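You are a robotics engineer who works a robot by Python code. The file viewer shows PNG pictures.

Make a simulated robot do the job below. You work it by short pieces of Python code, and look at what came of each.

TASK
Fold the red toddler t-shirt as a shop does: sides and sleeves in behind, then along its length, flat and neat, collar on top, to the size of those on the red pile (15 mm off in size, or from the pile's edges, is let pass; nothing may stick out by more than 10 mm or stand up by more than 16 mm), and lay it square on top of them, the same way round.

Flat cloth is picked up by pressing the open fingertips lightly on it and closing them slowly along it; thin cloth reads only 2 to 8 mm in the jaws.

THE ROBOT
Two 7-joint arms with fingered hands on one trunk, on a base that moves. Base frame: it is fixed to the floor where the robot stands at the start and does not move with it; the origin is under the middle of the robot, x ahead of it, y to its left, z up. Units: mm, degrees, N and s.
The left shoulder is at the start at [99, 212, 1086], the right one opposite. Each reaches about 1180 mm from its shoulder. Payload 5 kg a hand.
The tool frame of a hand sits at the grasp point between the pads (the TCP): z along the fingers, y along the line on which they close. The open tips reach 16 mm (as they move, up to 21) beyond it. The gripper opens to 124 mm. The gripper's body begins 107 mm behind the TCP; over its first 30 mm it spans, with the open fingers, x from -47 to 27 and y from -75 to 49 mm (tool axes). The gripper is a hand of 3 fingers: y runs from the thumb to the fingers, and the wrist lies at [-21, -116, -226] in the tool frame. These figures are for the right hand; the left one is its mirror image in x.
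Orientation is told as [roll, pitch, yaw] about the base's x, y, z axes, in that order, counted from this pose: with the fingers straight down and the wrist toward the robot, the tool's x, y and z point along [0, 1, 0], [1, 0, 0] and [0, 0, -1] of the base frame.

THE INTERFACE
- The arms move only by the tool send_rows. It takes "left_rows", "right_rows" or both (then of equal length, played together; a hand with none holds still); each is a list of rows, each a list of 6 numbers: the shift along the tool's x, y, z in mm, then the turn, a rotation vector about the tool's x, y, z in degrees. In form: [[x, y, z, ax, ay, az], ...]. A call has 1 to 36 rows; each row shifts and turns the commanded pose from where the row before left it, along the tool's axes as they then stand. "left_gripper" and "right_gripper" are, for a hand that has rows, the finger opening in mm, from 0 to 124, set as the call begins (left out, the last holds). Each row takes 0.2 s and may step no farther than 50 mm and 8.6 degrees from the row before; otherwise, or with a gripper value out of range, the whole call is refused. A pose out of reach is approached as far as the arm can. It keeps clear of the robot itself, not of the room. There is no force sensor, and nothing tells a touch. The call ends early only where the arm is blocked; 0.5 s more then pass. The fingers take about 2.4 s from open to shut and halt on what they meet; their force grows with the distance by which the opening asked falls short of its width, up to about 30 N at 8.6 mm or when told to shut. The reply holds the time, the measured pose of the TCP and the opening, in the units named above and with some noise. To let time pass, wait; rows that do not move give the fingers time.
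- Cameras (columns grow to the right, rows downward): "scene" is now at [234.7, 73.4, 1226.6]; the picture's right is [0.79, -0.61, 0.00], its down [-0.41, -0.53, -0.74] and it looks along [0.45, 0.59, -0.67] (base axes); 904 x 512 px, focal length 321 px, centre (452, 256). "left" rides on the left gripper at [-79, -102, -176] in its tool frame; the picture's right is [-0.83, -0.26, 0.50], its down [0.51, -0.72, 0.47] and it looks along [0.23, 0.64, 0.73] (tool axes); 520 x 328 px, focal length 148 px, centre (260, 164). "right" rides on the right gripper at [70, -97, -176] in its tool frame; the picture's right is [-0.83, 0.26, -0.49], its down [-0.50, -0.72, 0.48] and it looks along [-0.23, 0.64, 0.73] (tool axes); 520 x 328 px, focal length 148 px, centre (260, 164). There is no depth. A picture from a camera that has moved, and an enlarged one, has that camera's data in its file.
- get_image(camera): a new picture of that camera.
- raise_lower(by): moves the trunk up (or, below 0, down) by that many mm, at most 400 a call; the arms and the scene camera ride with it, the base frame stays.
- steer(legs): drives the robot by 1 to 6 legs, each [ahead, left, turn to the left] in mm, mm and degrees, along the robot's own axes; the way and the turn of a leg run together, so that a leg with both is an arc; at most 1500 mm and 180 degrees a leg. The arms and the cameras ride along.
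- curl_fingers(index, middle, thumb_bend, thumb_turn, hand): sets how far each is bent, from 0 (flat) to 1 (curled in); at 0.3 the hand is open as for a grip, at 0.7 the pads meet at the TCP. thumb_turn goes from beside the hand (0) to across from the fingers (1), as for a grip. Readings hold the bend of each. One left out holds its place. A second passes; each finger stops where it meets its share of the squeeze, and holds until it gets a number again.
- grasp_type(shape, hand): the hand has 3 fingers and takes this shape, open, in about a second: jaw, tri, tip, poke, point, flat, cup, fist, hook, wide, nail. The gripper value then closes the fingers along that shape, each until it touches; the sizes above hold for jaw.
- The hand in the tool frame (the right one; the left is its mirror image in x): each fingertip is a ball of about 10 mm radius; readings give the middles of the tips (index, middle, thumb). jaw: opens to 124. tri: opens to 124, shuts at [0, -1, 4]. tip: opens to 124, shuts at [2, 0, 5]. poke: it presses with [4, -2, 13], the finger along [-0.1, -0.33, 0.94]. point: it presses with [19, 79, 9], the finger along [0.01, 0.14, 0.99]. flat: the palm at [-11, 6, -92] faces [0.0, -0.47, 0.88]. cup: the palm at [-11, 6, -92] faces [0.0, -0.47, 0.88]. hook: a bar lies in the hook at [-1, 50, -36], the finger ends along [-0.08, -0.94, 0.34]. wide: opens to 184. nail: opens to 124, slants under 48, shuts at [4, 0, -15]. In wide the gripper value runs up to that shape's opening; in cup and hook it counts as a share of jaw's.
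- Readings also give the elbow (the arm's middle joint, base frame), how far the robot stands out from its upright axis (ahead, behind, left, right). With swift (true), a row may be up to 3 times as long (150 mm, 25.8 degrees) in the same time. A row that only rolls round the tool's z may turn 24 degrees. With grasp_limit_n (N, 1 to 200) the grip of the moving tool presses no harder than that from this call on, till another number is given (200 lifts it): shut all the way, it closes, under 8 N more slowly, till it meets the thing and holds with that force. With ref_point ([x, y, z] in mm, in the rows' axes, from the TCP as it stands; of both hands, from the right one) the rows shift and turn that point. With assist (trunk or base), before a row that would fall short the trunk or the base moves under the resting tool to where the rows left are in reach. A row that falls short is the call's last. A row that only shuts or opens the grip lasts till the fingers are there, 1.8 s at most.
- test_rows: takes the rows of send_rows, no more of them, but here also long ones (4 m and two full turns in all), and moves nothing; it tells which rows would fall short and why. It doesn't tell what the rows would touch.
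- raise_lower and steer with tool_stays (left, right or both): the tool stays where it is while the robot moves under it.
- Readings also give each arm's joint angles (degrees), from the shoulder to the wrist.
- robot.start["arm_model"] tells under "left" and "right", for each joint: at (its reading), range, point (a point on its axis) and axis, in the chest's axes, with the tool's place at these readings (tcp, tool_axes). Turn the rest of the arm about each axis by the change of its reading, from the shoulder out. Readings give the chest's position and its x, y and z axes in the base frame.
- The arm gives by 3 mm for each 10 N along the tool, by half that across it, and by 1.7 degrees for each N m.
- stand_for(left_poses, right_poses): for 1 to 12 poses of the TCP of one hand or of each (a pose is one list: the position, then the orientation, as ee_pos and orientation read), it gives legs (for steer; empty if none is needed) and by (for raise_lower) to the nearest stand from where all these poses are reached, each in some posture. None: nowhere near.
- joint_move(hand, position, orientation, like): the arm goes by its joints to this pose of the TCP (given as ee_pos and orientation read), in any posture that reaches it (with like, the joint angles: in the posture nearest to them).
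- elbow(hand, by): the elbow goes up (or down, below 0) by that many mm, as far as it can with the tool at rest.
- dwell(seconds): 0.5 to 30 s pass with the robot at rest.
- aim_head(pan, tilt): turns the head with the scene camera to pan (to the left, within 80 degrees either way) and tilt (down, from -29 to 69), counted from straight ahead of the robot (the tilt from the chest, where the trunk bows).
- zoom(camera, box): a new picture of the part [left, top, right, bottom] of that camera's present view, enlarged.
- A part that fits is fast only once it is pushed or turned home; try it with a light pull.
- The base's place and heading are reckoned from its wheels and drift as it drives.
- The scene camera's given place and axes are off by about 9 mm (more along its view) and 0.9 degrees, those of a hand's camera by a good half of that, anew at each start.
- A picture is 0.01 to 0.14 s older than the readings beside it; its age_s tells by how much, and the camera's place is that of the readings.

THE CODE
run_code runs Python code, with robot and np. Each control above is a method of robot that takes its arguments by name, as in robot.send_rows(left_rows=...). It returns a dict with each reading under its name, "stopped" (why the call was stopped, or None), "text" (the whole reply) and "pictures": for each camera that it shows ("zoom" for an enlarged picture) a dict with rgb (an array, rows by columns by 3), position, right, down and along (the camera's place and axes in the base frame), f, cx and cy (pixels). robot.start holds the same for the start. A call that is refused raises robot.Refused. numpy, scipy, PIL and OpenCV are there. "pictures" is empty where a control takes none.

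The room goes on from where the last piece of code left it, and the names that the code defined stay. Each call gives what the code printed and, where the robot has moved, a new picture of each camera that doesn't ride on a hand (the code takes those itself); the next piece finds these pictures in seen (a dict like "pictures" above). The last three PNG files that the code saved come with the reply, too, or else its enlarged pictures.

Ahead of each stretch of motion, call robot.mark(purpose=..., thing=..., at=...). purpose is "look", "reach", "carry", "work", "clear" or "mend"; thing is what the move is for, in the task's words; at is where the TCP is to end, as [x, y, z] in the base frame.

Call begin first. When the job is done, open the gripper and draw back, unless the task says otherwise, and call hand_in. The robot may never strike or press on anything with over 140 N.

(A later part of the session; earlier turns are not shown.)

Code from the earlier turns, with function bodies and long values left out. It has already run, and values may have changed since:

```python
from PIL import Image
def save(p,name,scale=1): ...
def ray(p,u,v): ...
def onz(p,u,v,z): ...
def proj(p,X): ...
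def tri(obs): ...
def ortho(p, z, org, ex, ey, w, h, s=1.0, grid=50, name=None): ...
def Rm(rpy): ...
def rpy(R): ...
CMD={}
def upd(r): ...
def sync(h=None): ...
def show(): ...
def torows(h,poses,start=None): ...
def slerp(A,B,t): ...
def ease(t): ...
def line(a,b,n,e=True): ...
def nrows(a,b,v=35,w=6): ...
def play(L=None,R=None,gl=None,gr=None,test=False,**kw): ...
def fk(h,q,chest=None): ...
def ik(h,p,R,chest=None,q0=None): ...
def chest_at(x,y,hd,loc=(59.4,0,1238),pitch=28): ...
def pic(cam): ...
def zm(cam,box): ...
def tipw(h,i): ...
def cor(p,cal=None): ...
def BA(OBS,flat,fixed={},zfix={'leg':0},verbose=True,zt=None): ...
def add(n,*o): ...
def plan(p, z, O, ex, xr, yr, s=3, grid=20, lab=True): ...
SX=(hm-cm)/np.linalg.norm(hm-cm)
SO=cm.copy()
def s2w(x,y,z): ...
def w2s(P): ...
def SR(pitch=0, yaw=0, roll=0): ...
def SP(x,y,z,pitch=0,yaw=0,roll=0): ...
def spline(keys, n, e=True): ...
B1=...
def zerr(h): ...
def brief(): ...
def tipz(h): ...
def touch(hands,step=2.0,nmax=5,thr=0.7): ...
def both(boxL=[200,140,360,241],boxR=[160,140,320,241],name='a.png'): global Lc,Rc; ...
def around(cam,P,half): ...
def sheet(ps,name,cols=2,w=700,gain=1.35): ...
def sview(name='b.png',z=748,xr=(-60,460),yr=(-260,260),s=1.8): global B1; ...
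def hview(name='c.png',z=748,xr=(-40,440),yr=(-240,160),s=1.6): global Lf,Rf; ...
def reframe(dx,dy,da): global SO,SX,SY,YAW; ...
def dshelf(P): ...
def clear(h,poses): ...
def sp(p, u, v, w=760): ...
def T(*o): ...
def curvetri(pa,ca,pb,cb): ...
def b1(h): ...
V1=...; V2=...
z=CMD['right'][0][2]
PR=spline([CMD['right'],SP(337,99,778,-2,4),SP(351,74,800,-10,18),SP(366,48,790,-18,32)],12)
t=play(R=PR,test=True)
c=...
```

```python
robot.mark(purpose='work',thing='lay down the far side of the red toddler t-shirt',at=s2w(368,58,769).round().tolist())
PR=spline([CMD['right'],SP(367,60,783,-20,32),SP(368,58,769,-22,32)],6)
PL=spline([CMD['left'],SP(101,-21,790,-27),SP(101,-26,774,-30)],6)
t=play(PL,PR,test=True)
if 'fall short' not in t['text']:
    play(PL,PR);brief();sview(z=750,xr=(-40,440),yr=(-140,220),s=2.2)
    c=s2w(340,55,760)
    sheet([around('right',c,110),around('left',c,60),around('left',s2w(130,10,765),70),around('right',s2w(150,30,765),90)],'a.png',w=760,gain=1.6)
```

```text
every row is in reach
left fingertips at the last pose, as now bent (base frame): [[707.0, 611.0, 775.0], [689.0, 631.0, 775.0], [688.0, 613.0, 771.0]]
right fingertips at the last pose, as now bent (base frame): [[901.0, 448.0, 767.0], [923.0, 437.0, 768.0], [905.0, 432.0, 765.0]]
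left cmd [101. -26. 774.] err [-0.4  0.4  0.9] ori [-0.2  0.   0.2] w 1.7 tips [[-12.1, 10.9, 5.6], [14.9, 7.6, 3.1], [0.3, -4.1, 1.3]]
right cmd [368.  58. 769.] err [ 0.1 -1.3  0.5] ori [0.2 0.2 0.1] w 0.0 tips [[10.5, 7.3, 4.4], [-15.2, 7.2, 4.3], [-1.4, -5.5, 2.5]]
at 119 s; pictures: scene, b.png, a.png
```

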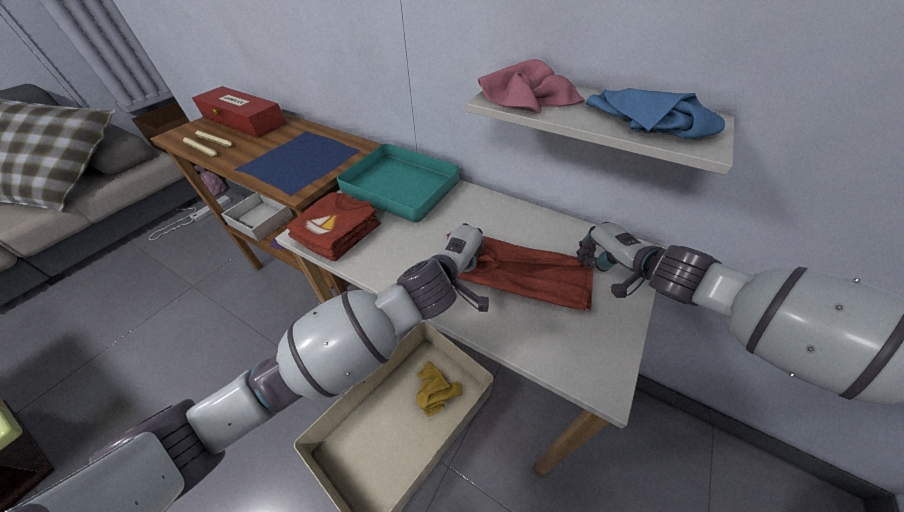

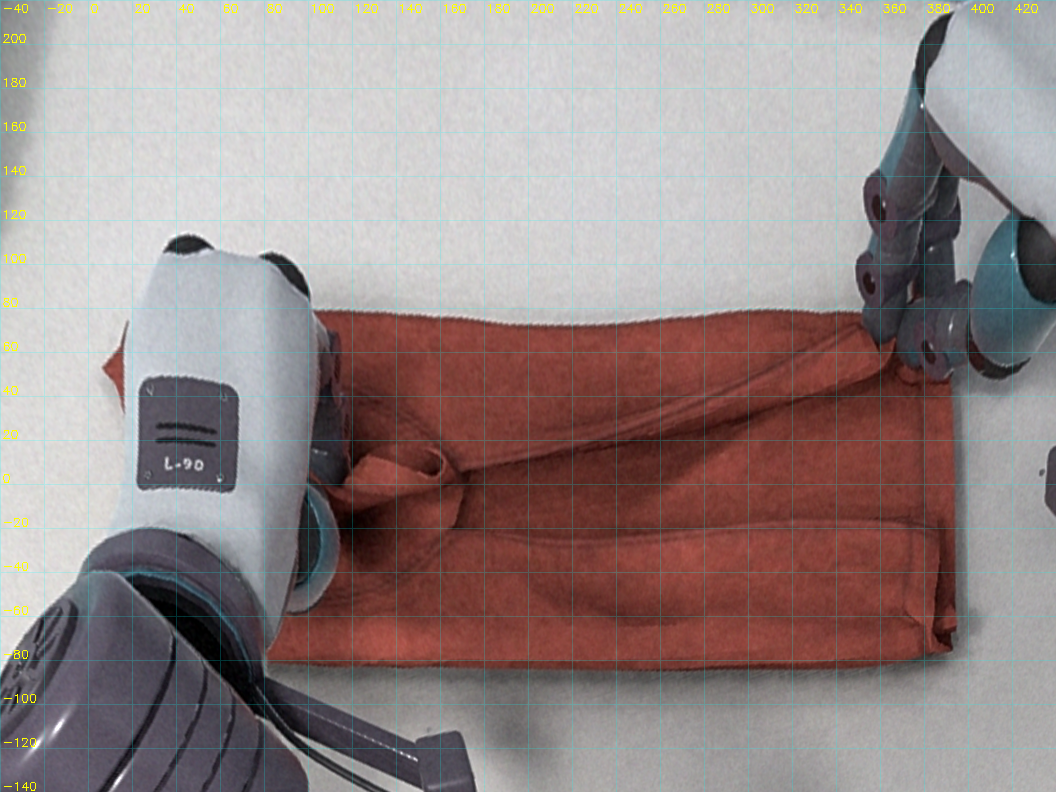

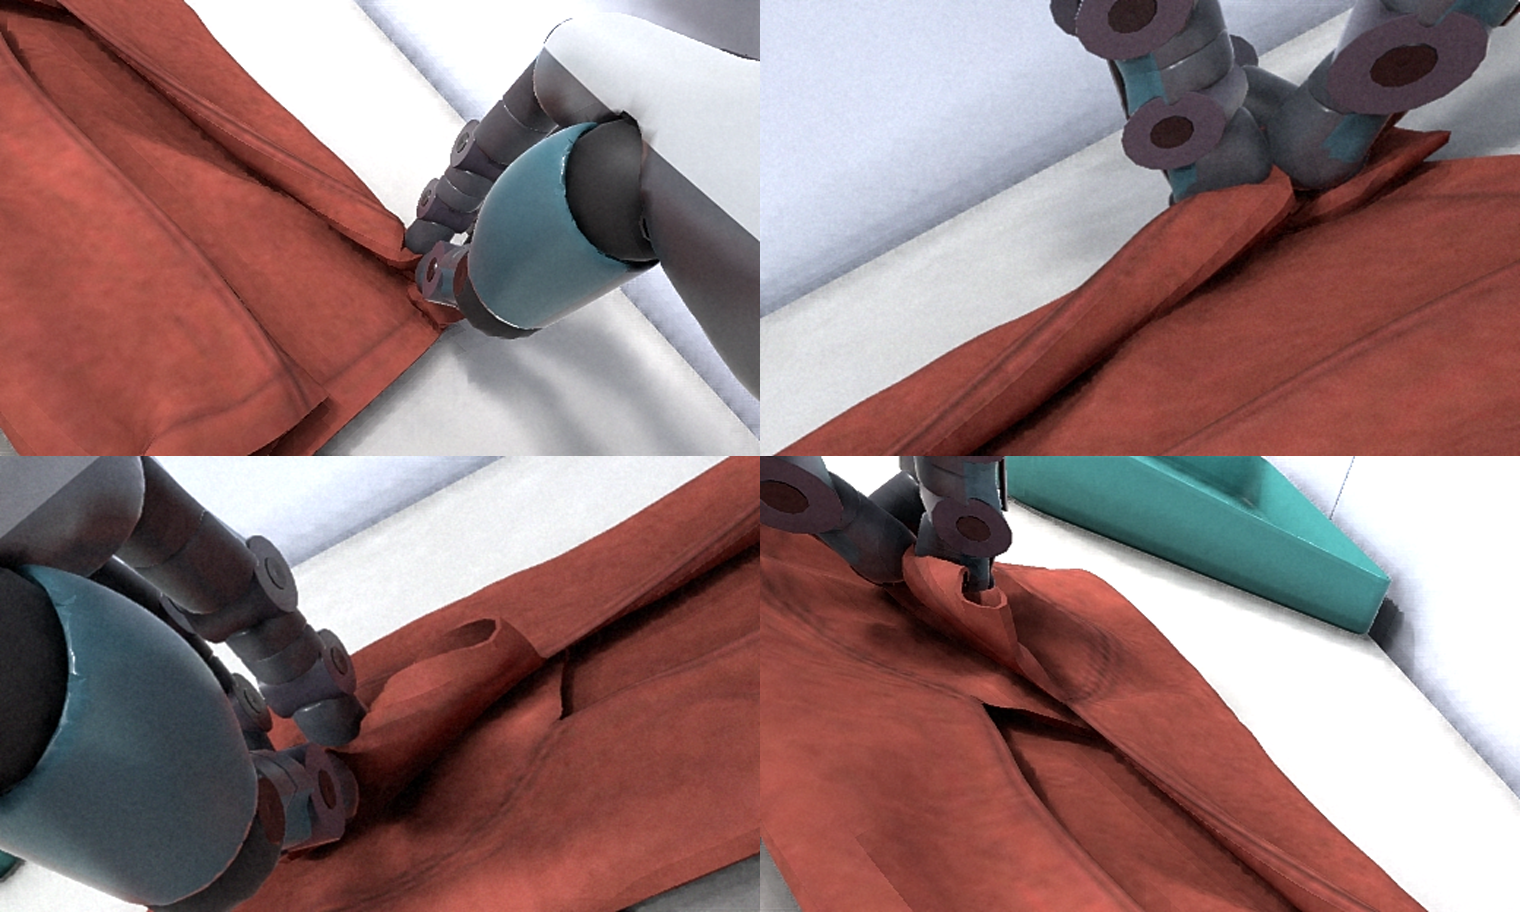

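```python
robot.mark(purpose='work',thing='set the far fold of the red toddler t-shirt',at=s2w(100,-11,774).round().tolist())
PL=spline([CMD['left'],SP(100,-6,800,-28),SP(99,28,822,-26)],7)+spline([SP(99,28,822,-26),SP(99,2,800,-28),SP(99,-11,774,-30)],7)
PR=line(CMD['right'],SP(368,68,778,-22,32),7)+line(SP(368,68,778,-22,32),SP(368,61,768,-22,32),7)
play(PL,PR);brief();sview(z=750,xr=(-40,440),yr=(-140,220),s=2.2)
sheet([around('right',s2w(290,40,760),130),around('left',s2w(280,40,760),110),around('left',s2w(130,10,765),70),around('right',s2w(150,30,765),90)],'a.png',w=760,gain=1.6)
```

```text
left cmd [ 99. -11. 774.] err [0.4 0.4 0. ] ori [ 0.1  0.2 -0. ] w 1.7 tips [[-12.1, 10.9, 5.6], [14.9, 7.6, 3.1], [0.3, -4.1, 1.3]]
right cmd [368.  61. 768.] err [ 1.2 -0.9  0.5] ori [0.2 0.2 0.1] w 0.0 tips [[10.5, 7.3, 4.4], [-15.2, 7.2, 4.3], [-1.4, -5.5, 2.5]]
at 122 s; pictures: scene, b.png, a.png
```

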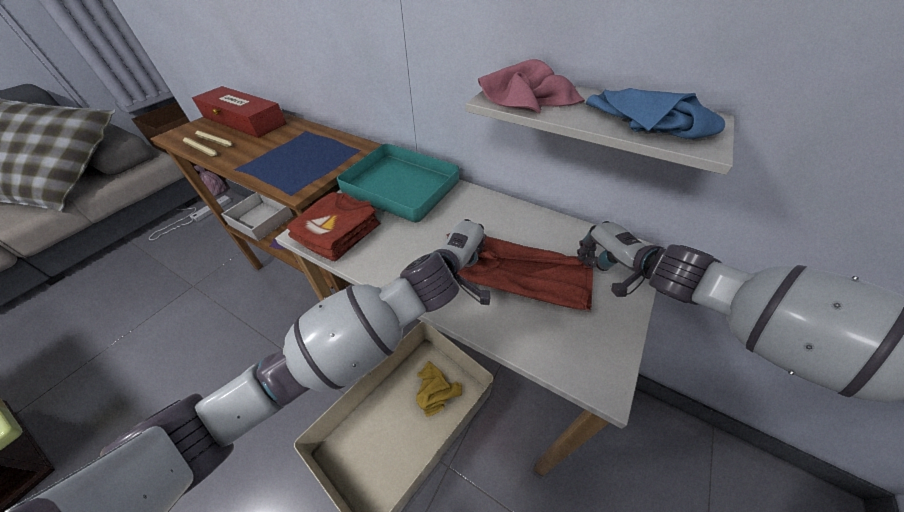

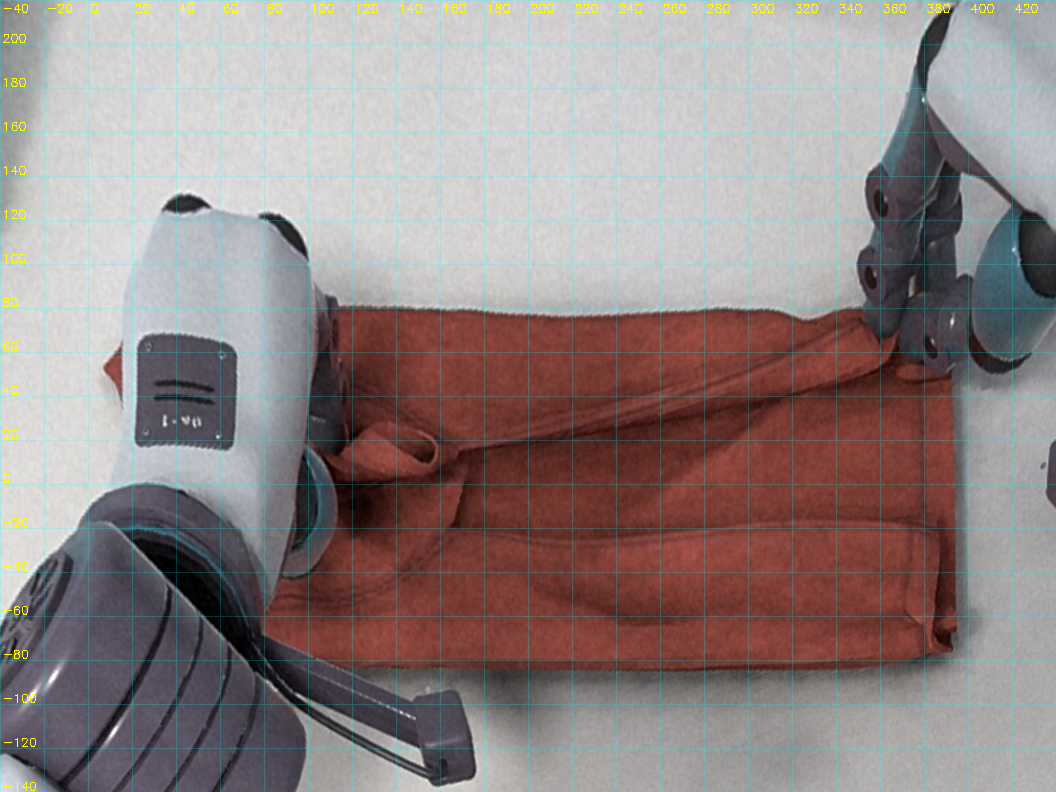

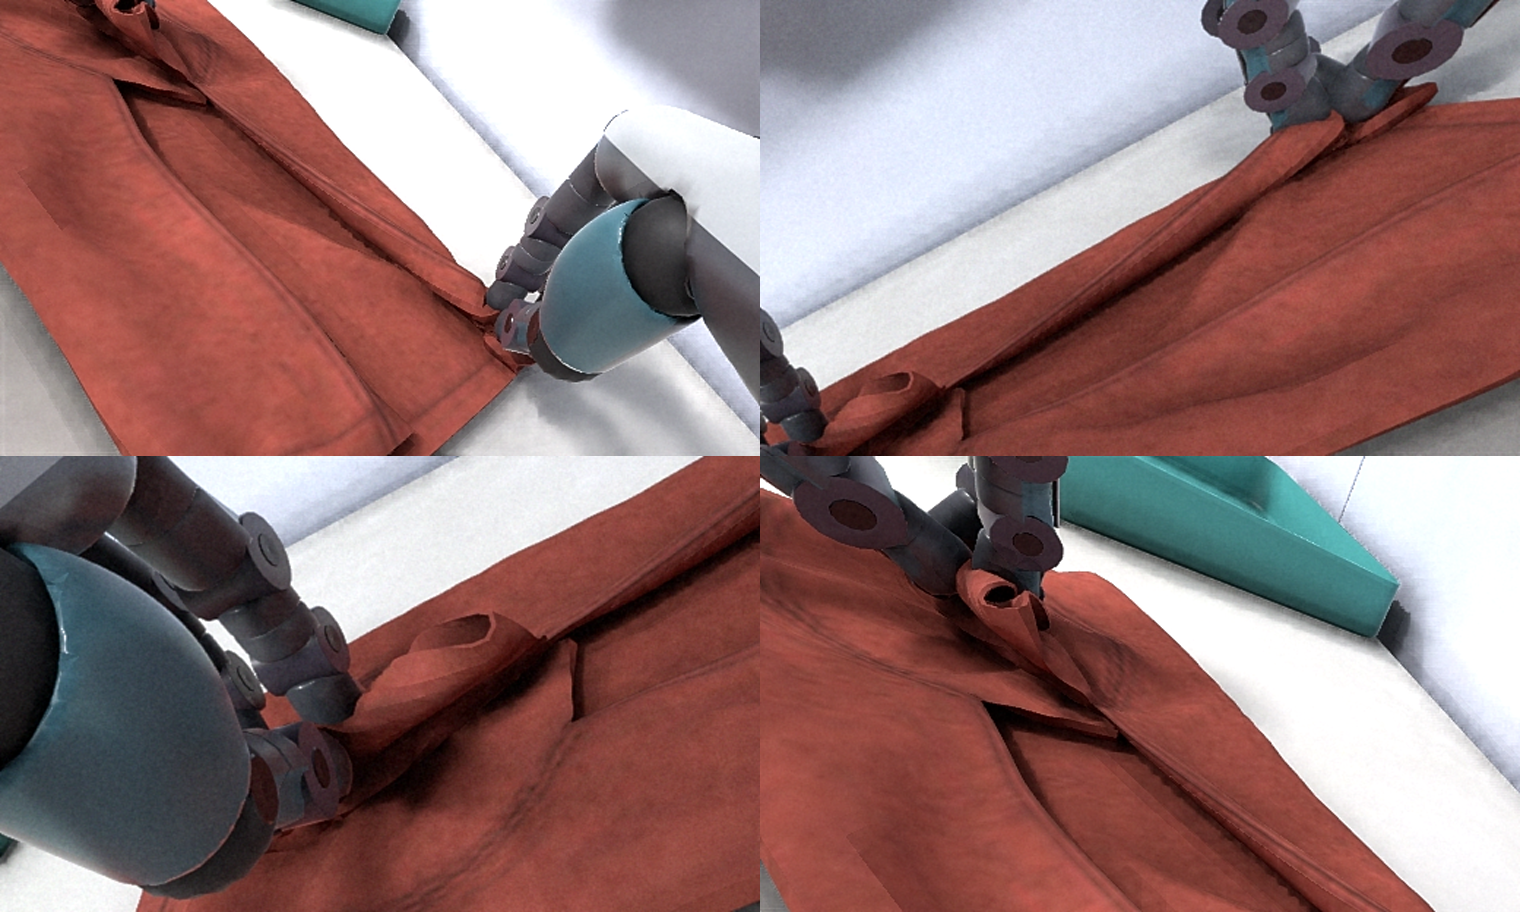

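```python
robot.mark(purpose='clear',thing='far sleeve and hem corner of the red toddler t-shirt',at=s2w(118,-90,800).round().tolist())
PL=[CMD['left'],SP(99,-13,773,-26)]+spline([SP(99,-13,773,-26),SP(108,-32,769,-12),SP(120,-58,768,-2),SP(122,-80,772,0),SP(112,-95,805,0,-8)],13,False)
PR=[CMD['right'],SP(368,59,768,-20,32)]+spline([SP(368,59,768,-20,32),SP(374,45,769,-12,32),SP(384,28,772,-5,32),SP(380,20,800,0,32),SP(350,20,805,0,32)],13,False)
t=play(PL,PR,test=True)
if 'fall short' not in t['text']:
    play(PL,PR,gl=15,gr=15);brief();sview(z=750,xr=(-40,440),yr=(-140,220),s=2.2)
    sheet([around('right',s2w(320,50,760),110),around('left',s2w(300,40,760),90),around('left',s2w(120,0,765),70),around('right',s2w(130,0,765),90)],'a.png',w=760,gain=1.6)
```

```text
every row is in reach
left fingertips at the last pose, as now bent (base frame): [[654.0, 561.0, 800.0], [639.0, 584.0, 802.0], [635.0, 566.0, 804.0]]
right fingertips at the last pose, as now bent (base frame): [[859.0, 441.0, 800.0], [881.0, 431.0, 801.0], [863.0, 425.0, 803.0]]
left cmd [112. -95. 805.] err [-0.1  0.1 -0.4] ori [0.1 0.2 0.2] w 14.6 tips [[-7.9, 17.6, 5.2], [16.5, 16.7, 5.0], [-0.2, -18.5, 4.1]]
right cmd [350.  20. 805.] err [ 0.7 -0.9 -0. ] ori [0.1 0.2 0.1] w 14.6 tips [[8.4, 17.0, 5.2], [-15.6, 17.5, 5.8], [-0.3, -18.4, 4.3]]
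at 126 s; pictures: scene, b.png, a.png
```

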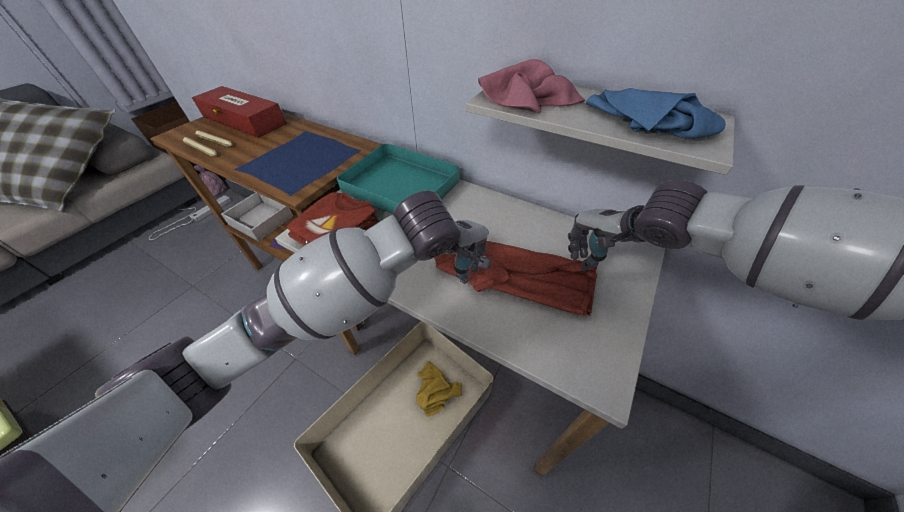

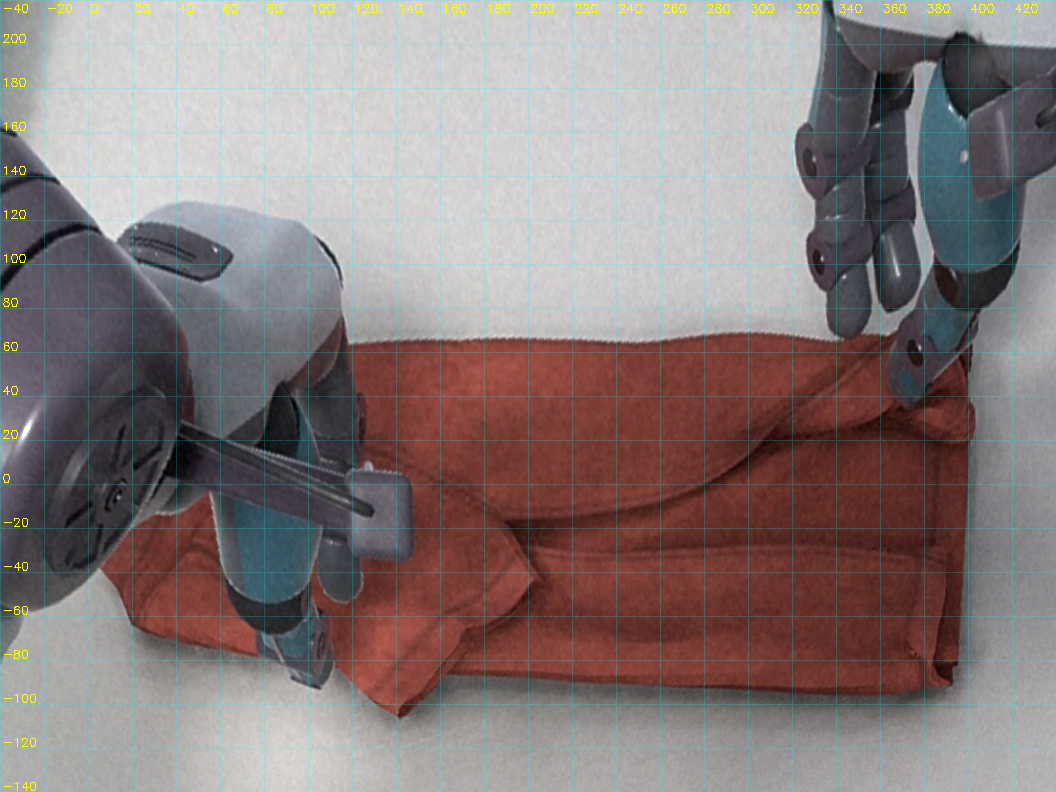

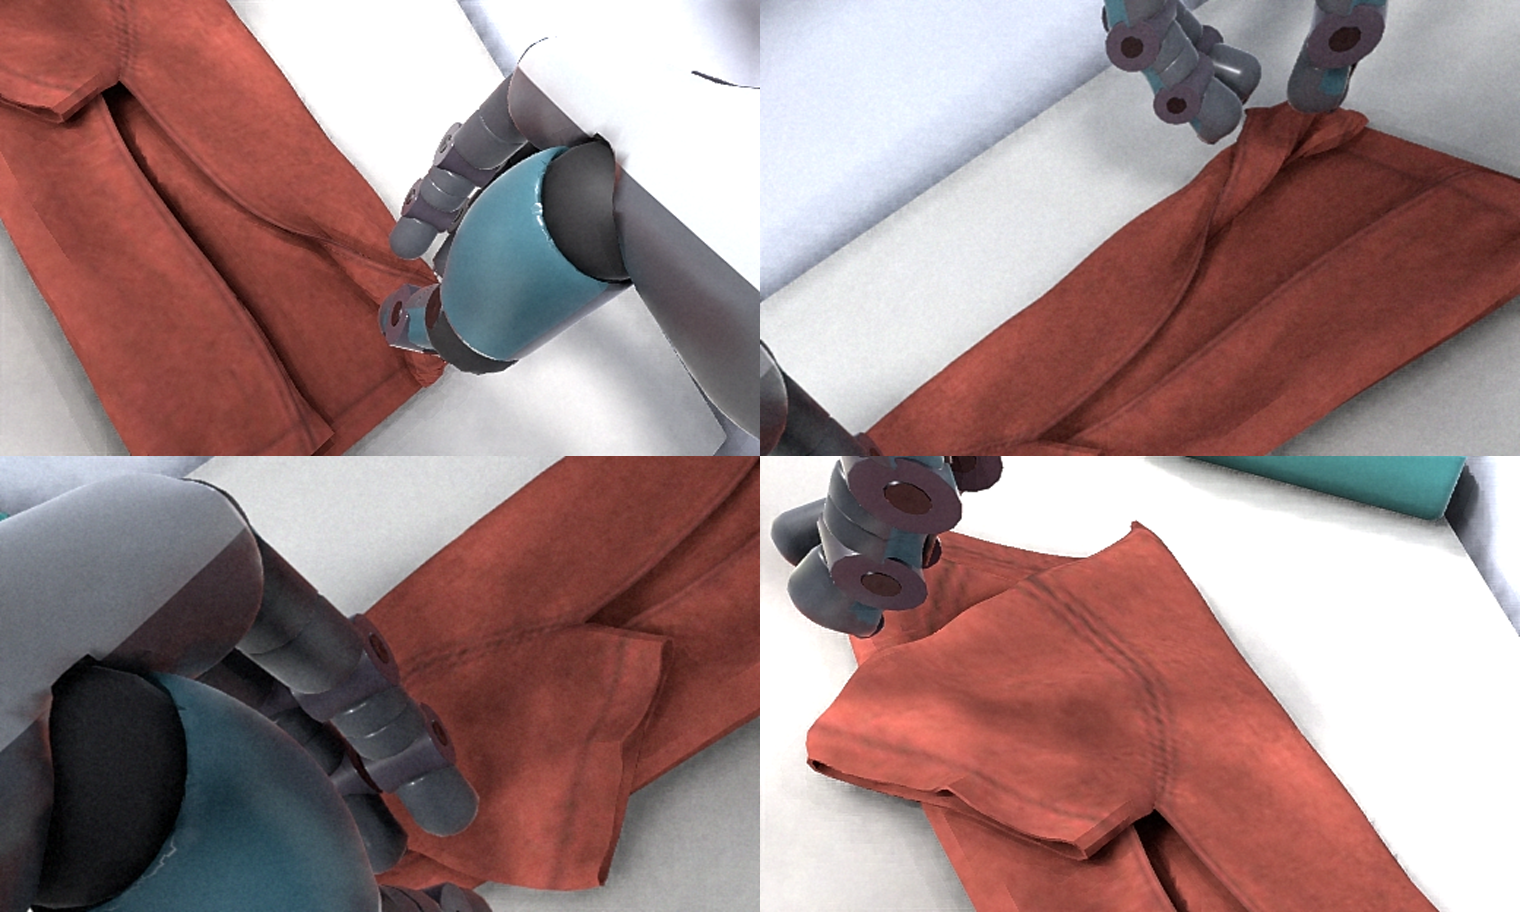

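```python
Rz=around('right',s2w(130,0,755),110);Lz=around('left',s2w(140,-60,755),90);Rf=pic('right')
Image.fromarray(np.hstack([plan(Rf,750,SO,SX,(-40,300),(-140,120),2.3),plan(Lz,750,SO,SX,(-40,300),(-140,120),2.3)])).save('b.png')
V2=around('right',s2w(130,0,765),90);V3=around('left',s2w(120,0,765),70)
print('low',T(sp(V2,325,400),sp(V3,668,182),(cor(B1),*proj(cor(B1),s2w(204,-43,750)))))
print('pit',T(sp(V2,394,354),sp(V3,588,168),(cor(B1),*proj(cor(B1),s2w(190,-17,750)))))
print('tip',T(sp(V2,48,305),sp(V3,603,428),(cor(B1),*proj(cor(B1),s2w(142,-106,750)))))
print('tip',T(sp(V2,48,305),(cor(B1),*proj(cor(B1),s2w(142,-106,750)))))
sheet([Rz,Lz],'a.png',w=760,gain=1.6)
```

```text
low (array([206.9, -55.6, 764.3]), array([1.4, 3.2, 2.3]))
pit (array([191.7, -25.5, 758.9]), array([2.9, 4. , 1.2]))
tip (array([ 143.9, -108.2,  755. ]), array([3.7, 3.7, 1.6]))
tip (array([ 141.3, -106.7,  753.7]), array([1.9, 1.9]))
at 126 s; pictures: b.png, a.png
```

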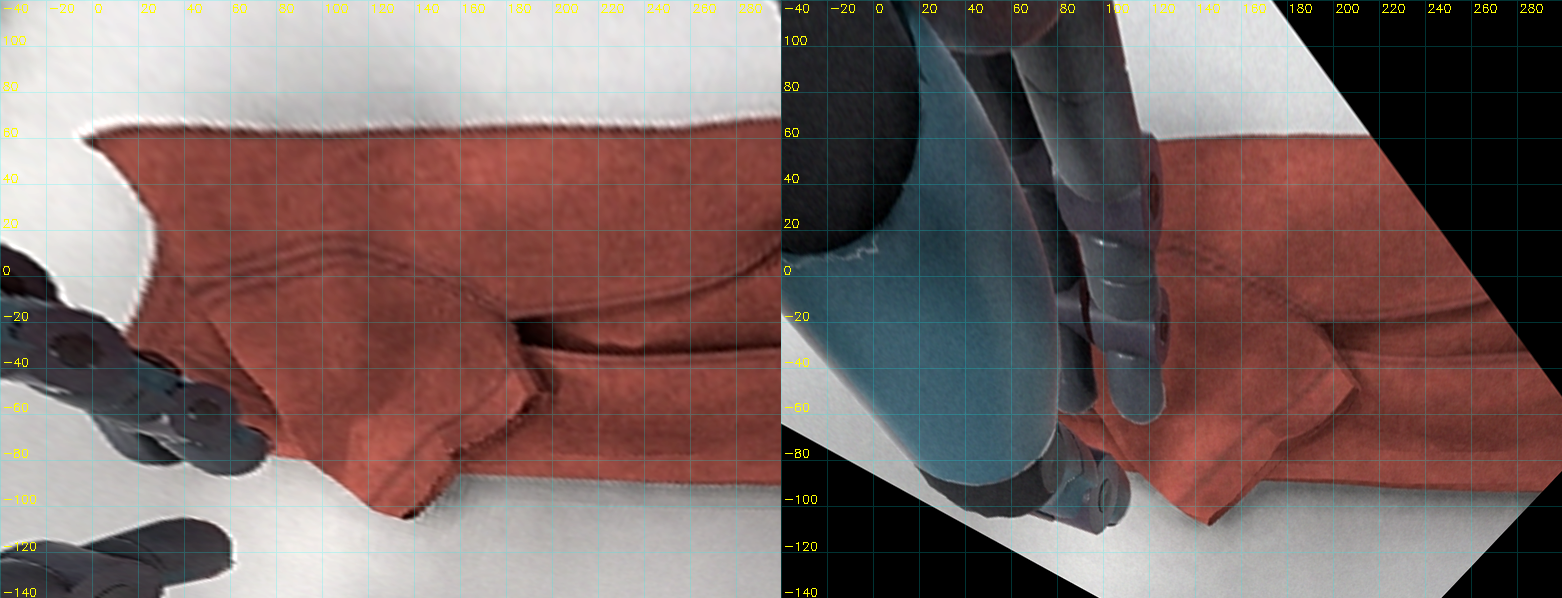

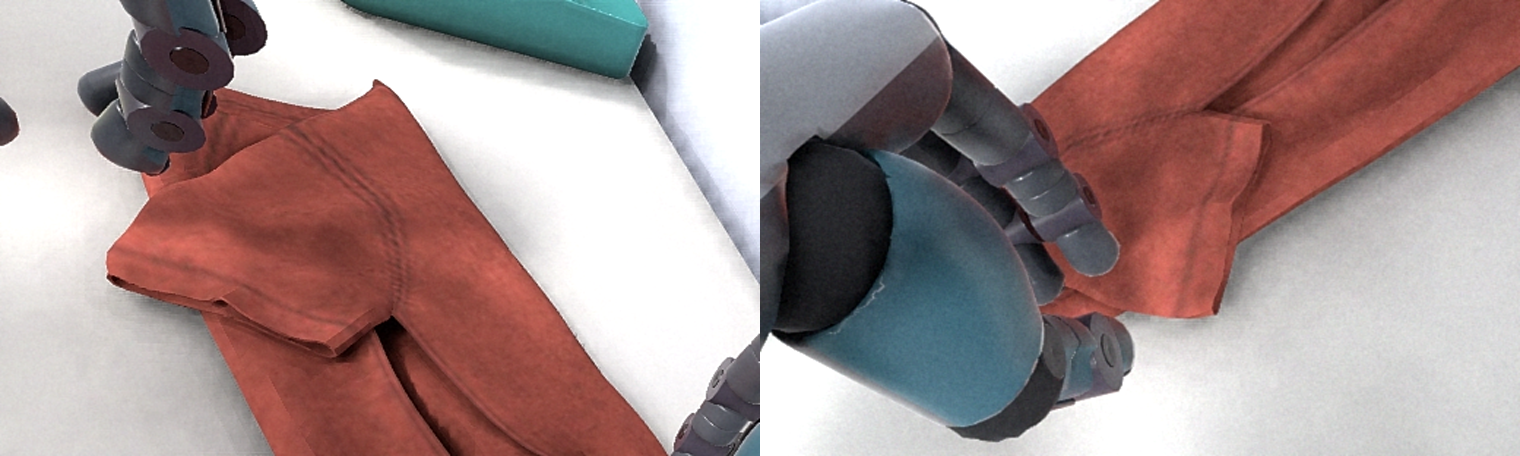

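```python
robot.mark(purpose='mend',thing='far sleeve of the red toddler t-shirt',at=s2w(143,-99,759).round().tolist())
PL=spline([CMD['left'],SP(138,-99,790,-10,0),SP(143,-99,775,-13,0),SP(143,-99,759,-13,0)],8)
t=play(L=PL,test=True)
if 'fall short' not in t['text']:
    play(L=PL,gl=20);b1('left')
    c=s2w(142,-97,752)
    sheet([around('left',c,55),around('right',c,55),around('scene',c,50)],'a.png',w=760,gain=1.6)
```

```text
every row is in reach
left fingertips at the last pose, as now bent (base frame): [[672.0, 542.0, 758.0], [658.0, 563.0, 758.0], [638.0, 530.0, 751.0]]
left cmd [143. -99. 759.] err [ 0.4 -0.2  1.5] w 19.0 tips [[-7.8, 20.0, 5.3], [16.3, 19.5, 4.4], [-0.2, -19.8, 4.3]]
at 128 s; pictures: scene, a.png
```

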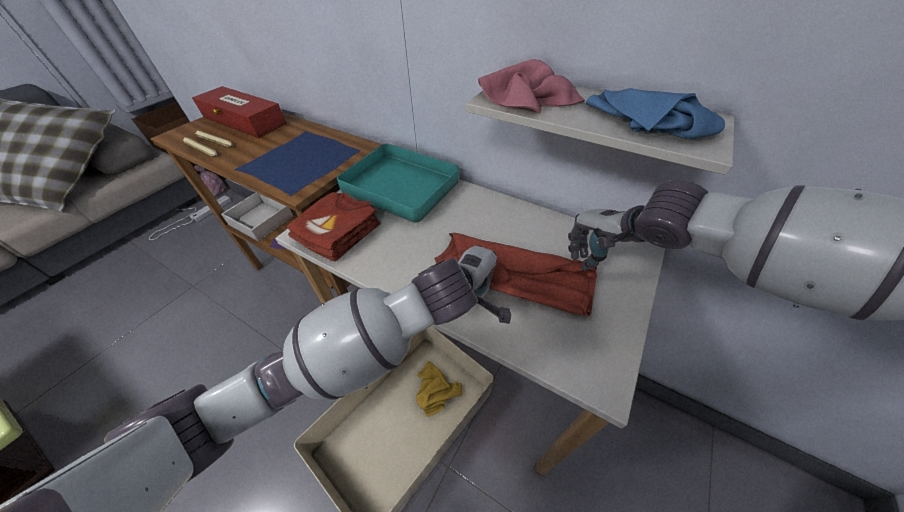

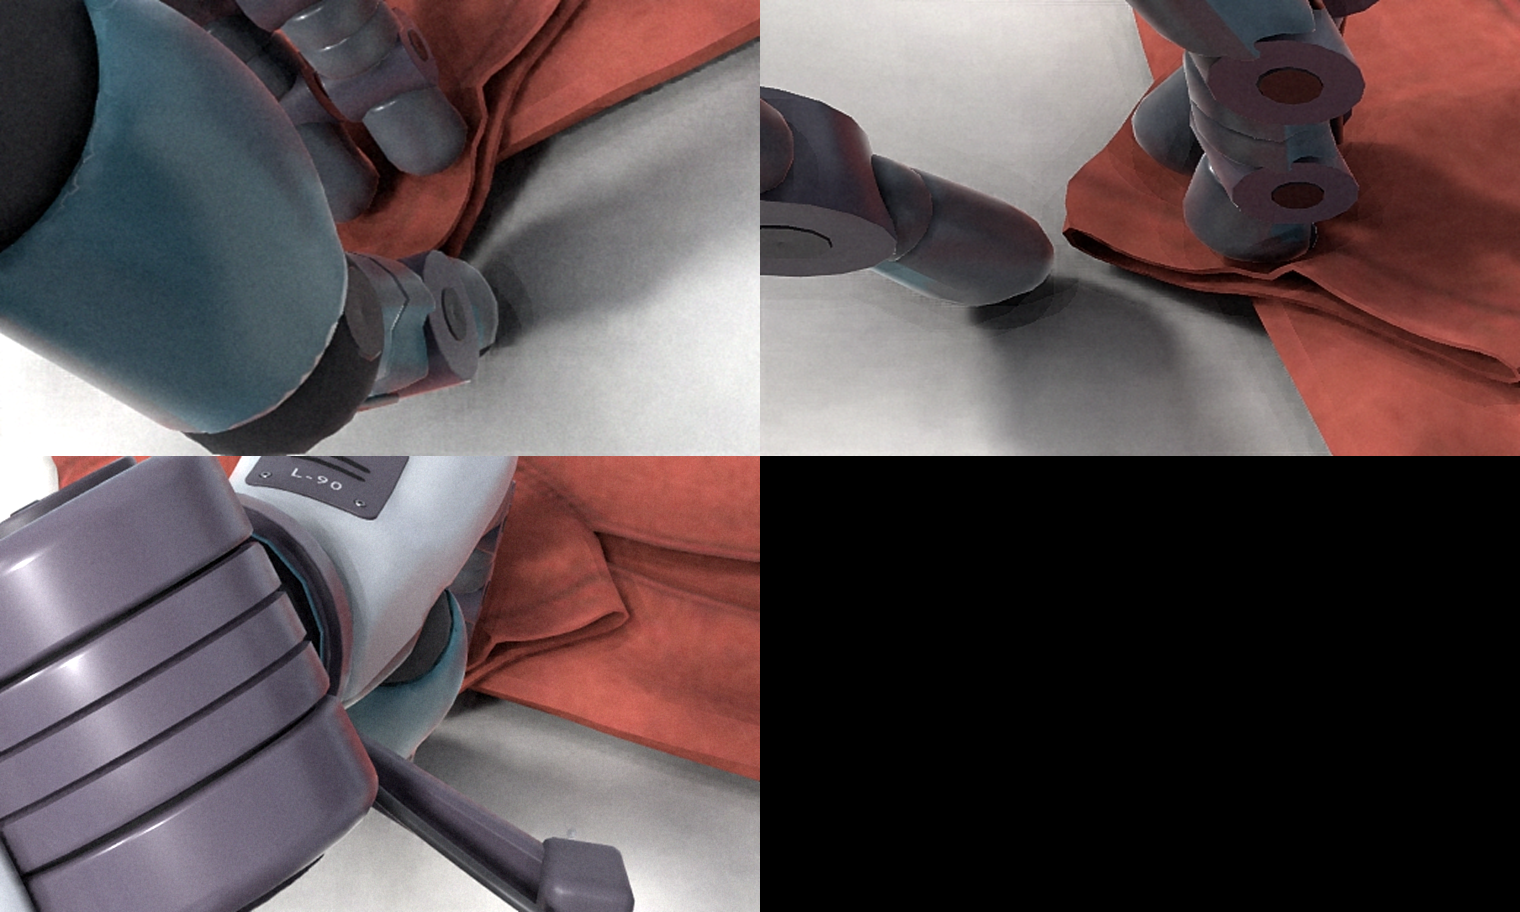

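```python
play(L=line(CMD['left'],SP(142,-101,758.5,-13,0),4,False),gl=0);b1('left')
play(L=spline([CMD['left'],SP(141,-99,768,-13,0),SP(137,-88,785,-13,0)],5));b1('left')
c=s2w(137,-85,770)
sheet([around('left',c,65),around('right',c,70)],'a.png',w=760,gain=1.6)
```

```text
left cmd [ 142.  -101.   758.5] err [0.5 0.9 0. ] w 0.0 tips [[-6.3, 3.2, 5.3], [16.1, -1.1, 3.2], [1.8, -8.2, 3.6]]
left cmd [137. -88. 785.] err [-0.2  0.4  0.1] w 0.0 tips [[-8.9, 7.5, 5.1], [16.5, 6.2, 5.2], [1.7, -8.6, 3.9]]
at 132 s; pictures: scene, a.png
```

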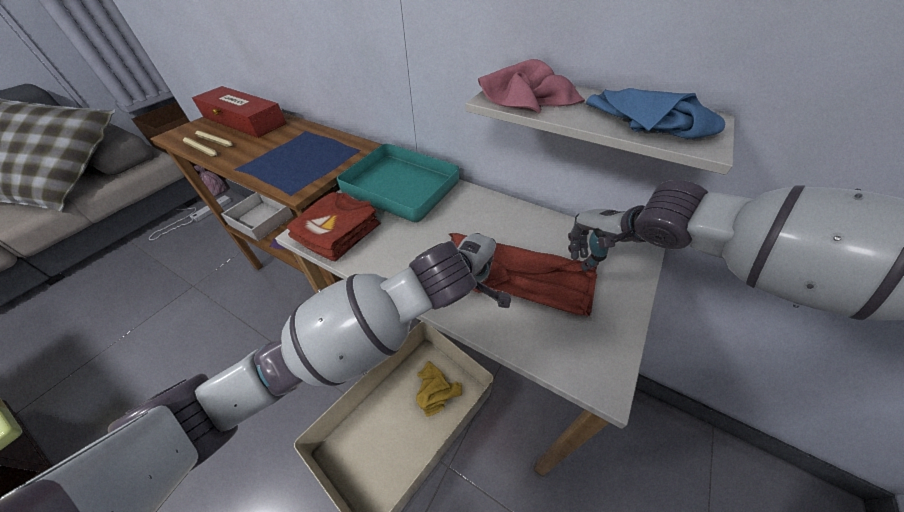

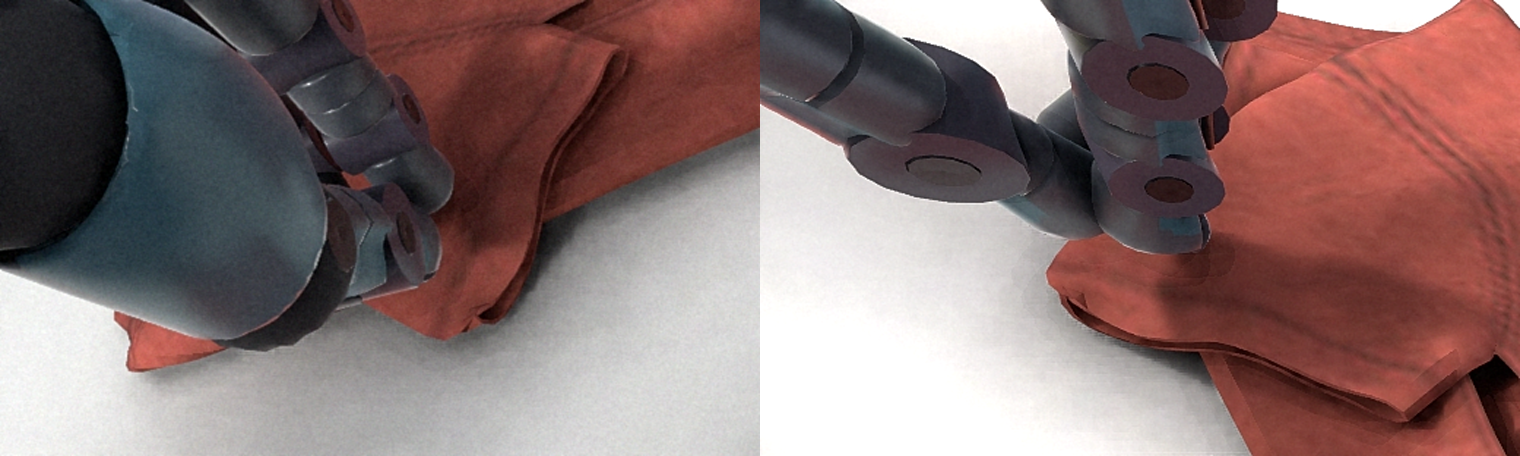

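```python
V3,V2=around('left',c,65),around('right',c,70)
print('tip',T(sp(V3,447,341),sp(V2,288,275)),w2s(onz(*sp(V3,447,341),749)),w2s(onz(*sp(V2,288,275),749)))
print('rim end',T(sp(V3,482,320),sp(V2,302,300)),w2s(onz(*sp(V3,482,320),749)),w2s(onz(*sp(V2,302,300),749)))
Rz=around('right',s2w(140,-70,755),90);Lz=around('left',s2w(150,-70,755),80)
Image.fromarray(np.hstack([plan(Rz,750,SO,SX,(40,260),(-150,20),3.4),plan(Lz,750,SO,SX,(40,260),(-150,20),3.4)])).save('b.png')
```

```text
tip (array([ 134.7, -106.7,  750. ]), array([3.9, 3.9])) [ 137.8 -109.3  749. ] [ 129.2 -104.8  749. ]
rim end (array([ 145.9, -107. ,  752.5]), array([4.1, 4.1])) [ 148.2 -108.3  749. ] [ 138.1 -104.9  749. ]
at 135 s; pictures: b.png
```

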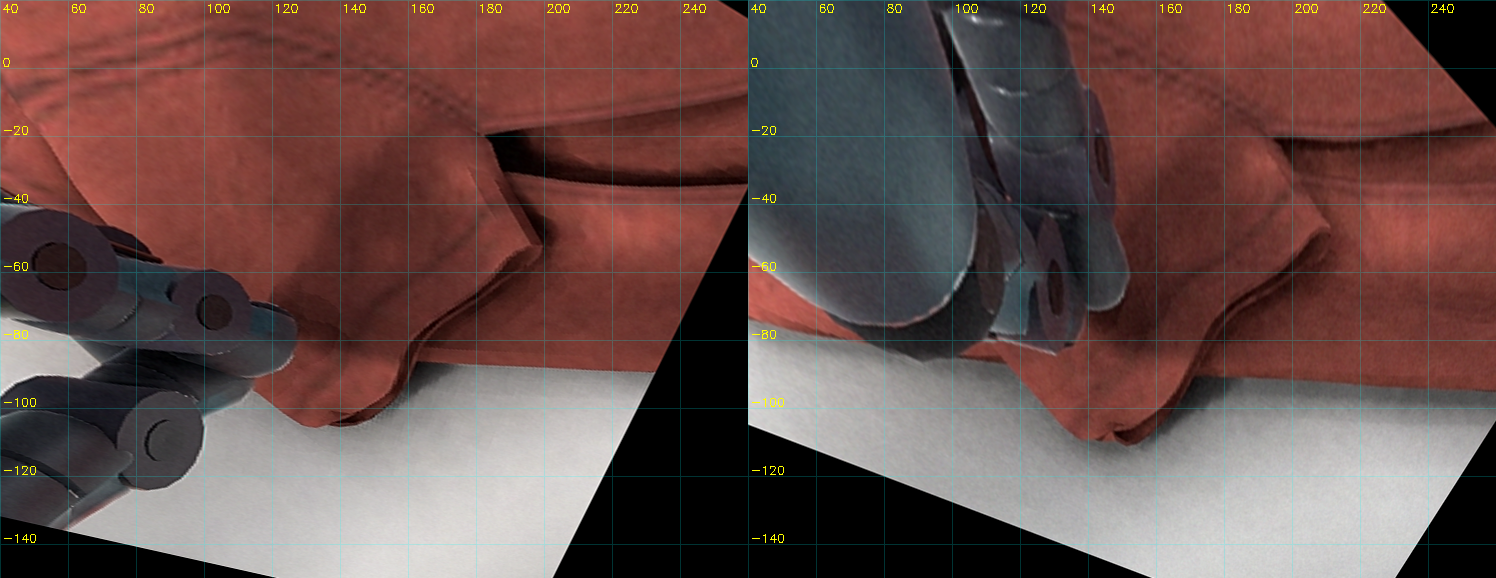

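```python
robot.mark(purpose='mend',thing='far sleeve of the red toddler t-shirt',at=s2w(140,-87,757).round().tolist())
play(L=[SP(138,-88,785,-11),SP(139,-87.5,783,-9)]+line(SP(139,-87.5,783,-9),SP(140,-87.5,756.5,-9),6),gl=38);b1('left')
c=s2w(140,-90,752)
sheet([around('left',c,65),around('right',c,70)],'a.png',w=760,gain=1.6)
```

```text
left cmd [140.  -87.5 756.5] err [-0.1  0.   3.3] w 38.4 tips [[-8.6, 29.1, 4.5], [16.5, 28.2, 5.0], [-0.2, -29.2, 2.7]]
at 137 s; pictures: scene, a.png
```

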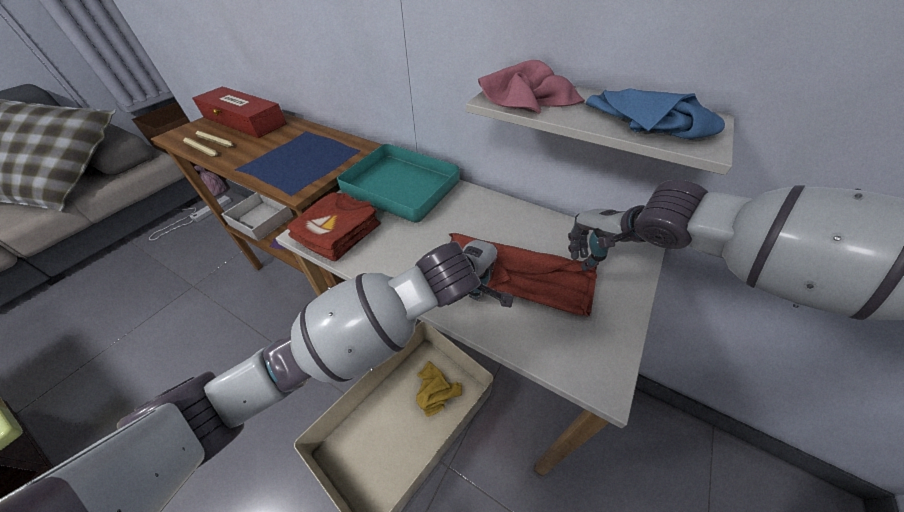

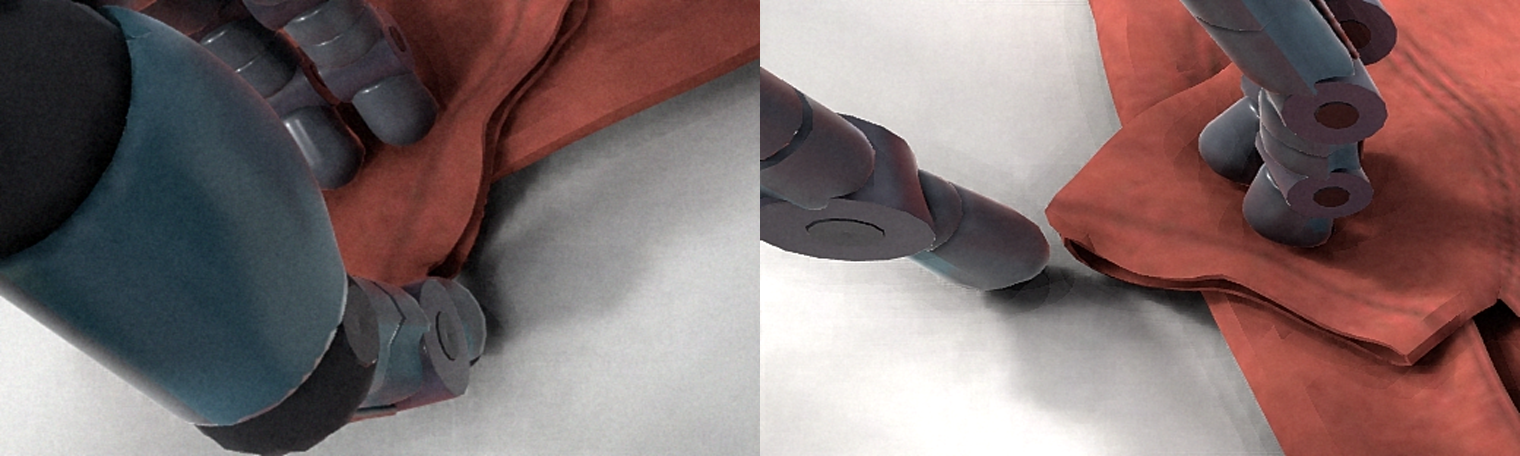

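```python
play(L=line(CMD['left'],SP(140,-93,754.8,-8),2,False),gl=20);b1('left')
a=[around('left',c,65),around('right',c,70)]
play(L=line(CMD['left'],SP(140,-99,753.5,-7),3,False),gl=0);b1('left')
sheet(a+[around('left',c,65),around('right',c,70)],'a.png',w=760,gain=1.6)
```

```text
left cmd [140.  -93.  754.8] err [1.  0.1 4.2] w 23.4 tips [[-9.7, 20.7, 4.8], [16.4, 20.5, 5.0], [0.5, -23.0, 4.6]]
left cmd [140.  -99.  753.5] err [-0.6  1.5  3.7] w 5.3 tips [[-10.8, 9.9, 4.1], [15.4, 6.7, 3.2], [-0.3, -7.7, 0.6]]
at 139 s; pictures: scene, a.png
```

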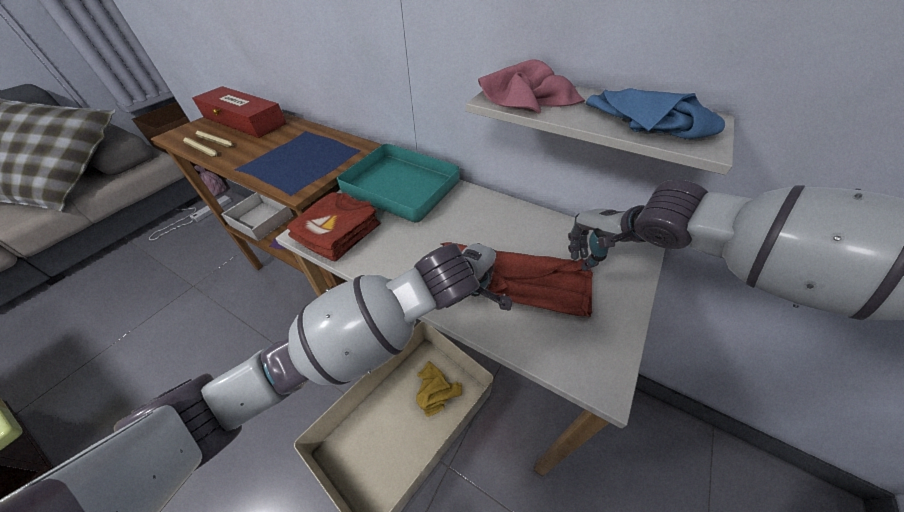

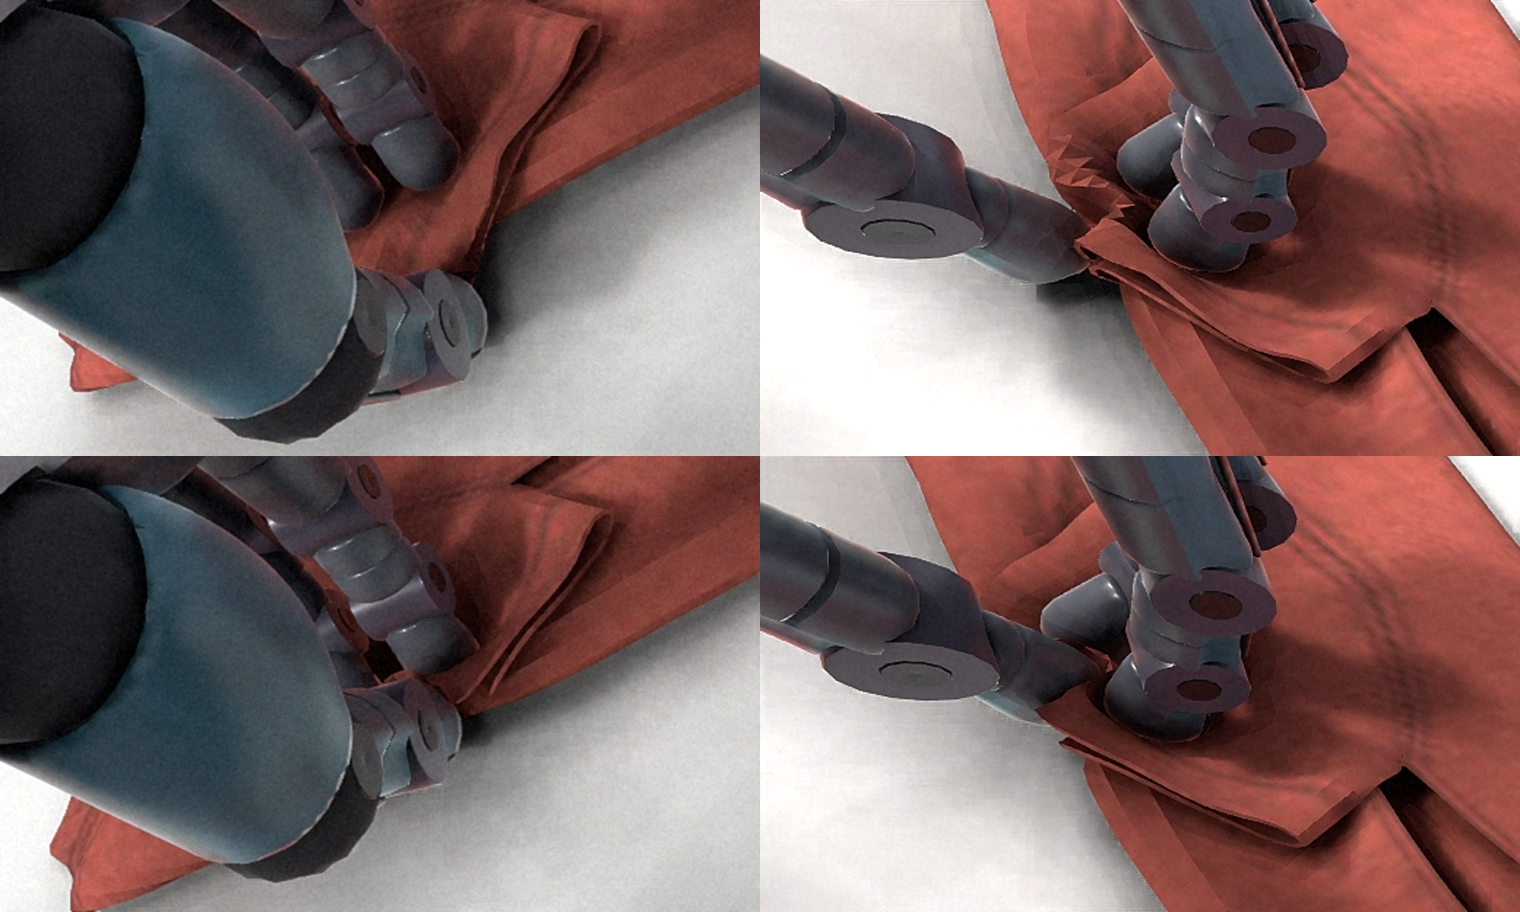

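```python
play(L=spline([CMD['left'],SP(140,-97,765,-7,0),SP(139,-93,780,-7,0)],5));b1('left')
c=s2w(139,-90,762)
sheet([around('left',c,65),around('right',c,70),around('scene',c,60)],'a.png',w=760,gain=1.6);sview(z=750,xr=(-40,440),yr=(-160,200),s=2.2)
```

```text
left cmd [139. -93. 780.] err [ 0.5  0.4 -0.3] w 0.0 tips [[-11.6, 2.8, 3.8], [14.9, 10.2, 5.8], [5.1, -5.0, 0.9]]
at 141 s; pictures: scene, a.png, b.png
```

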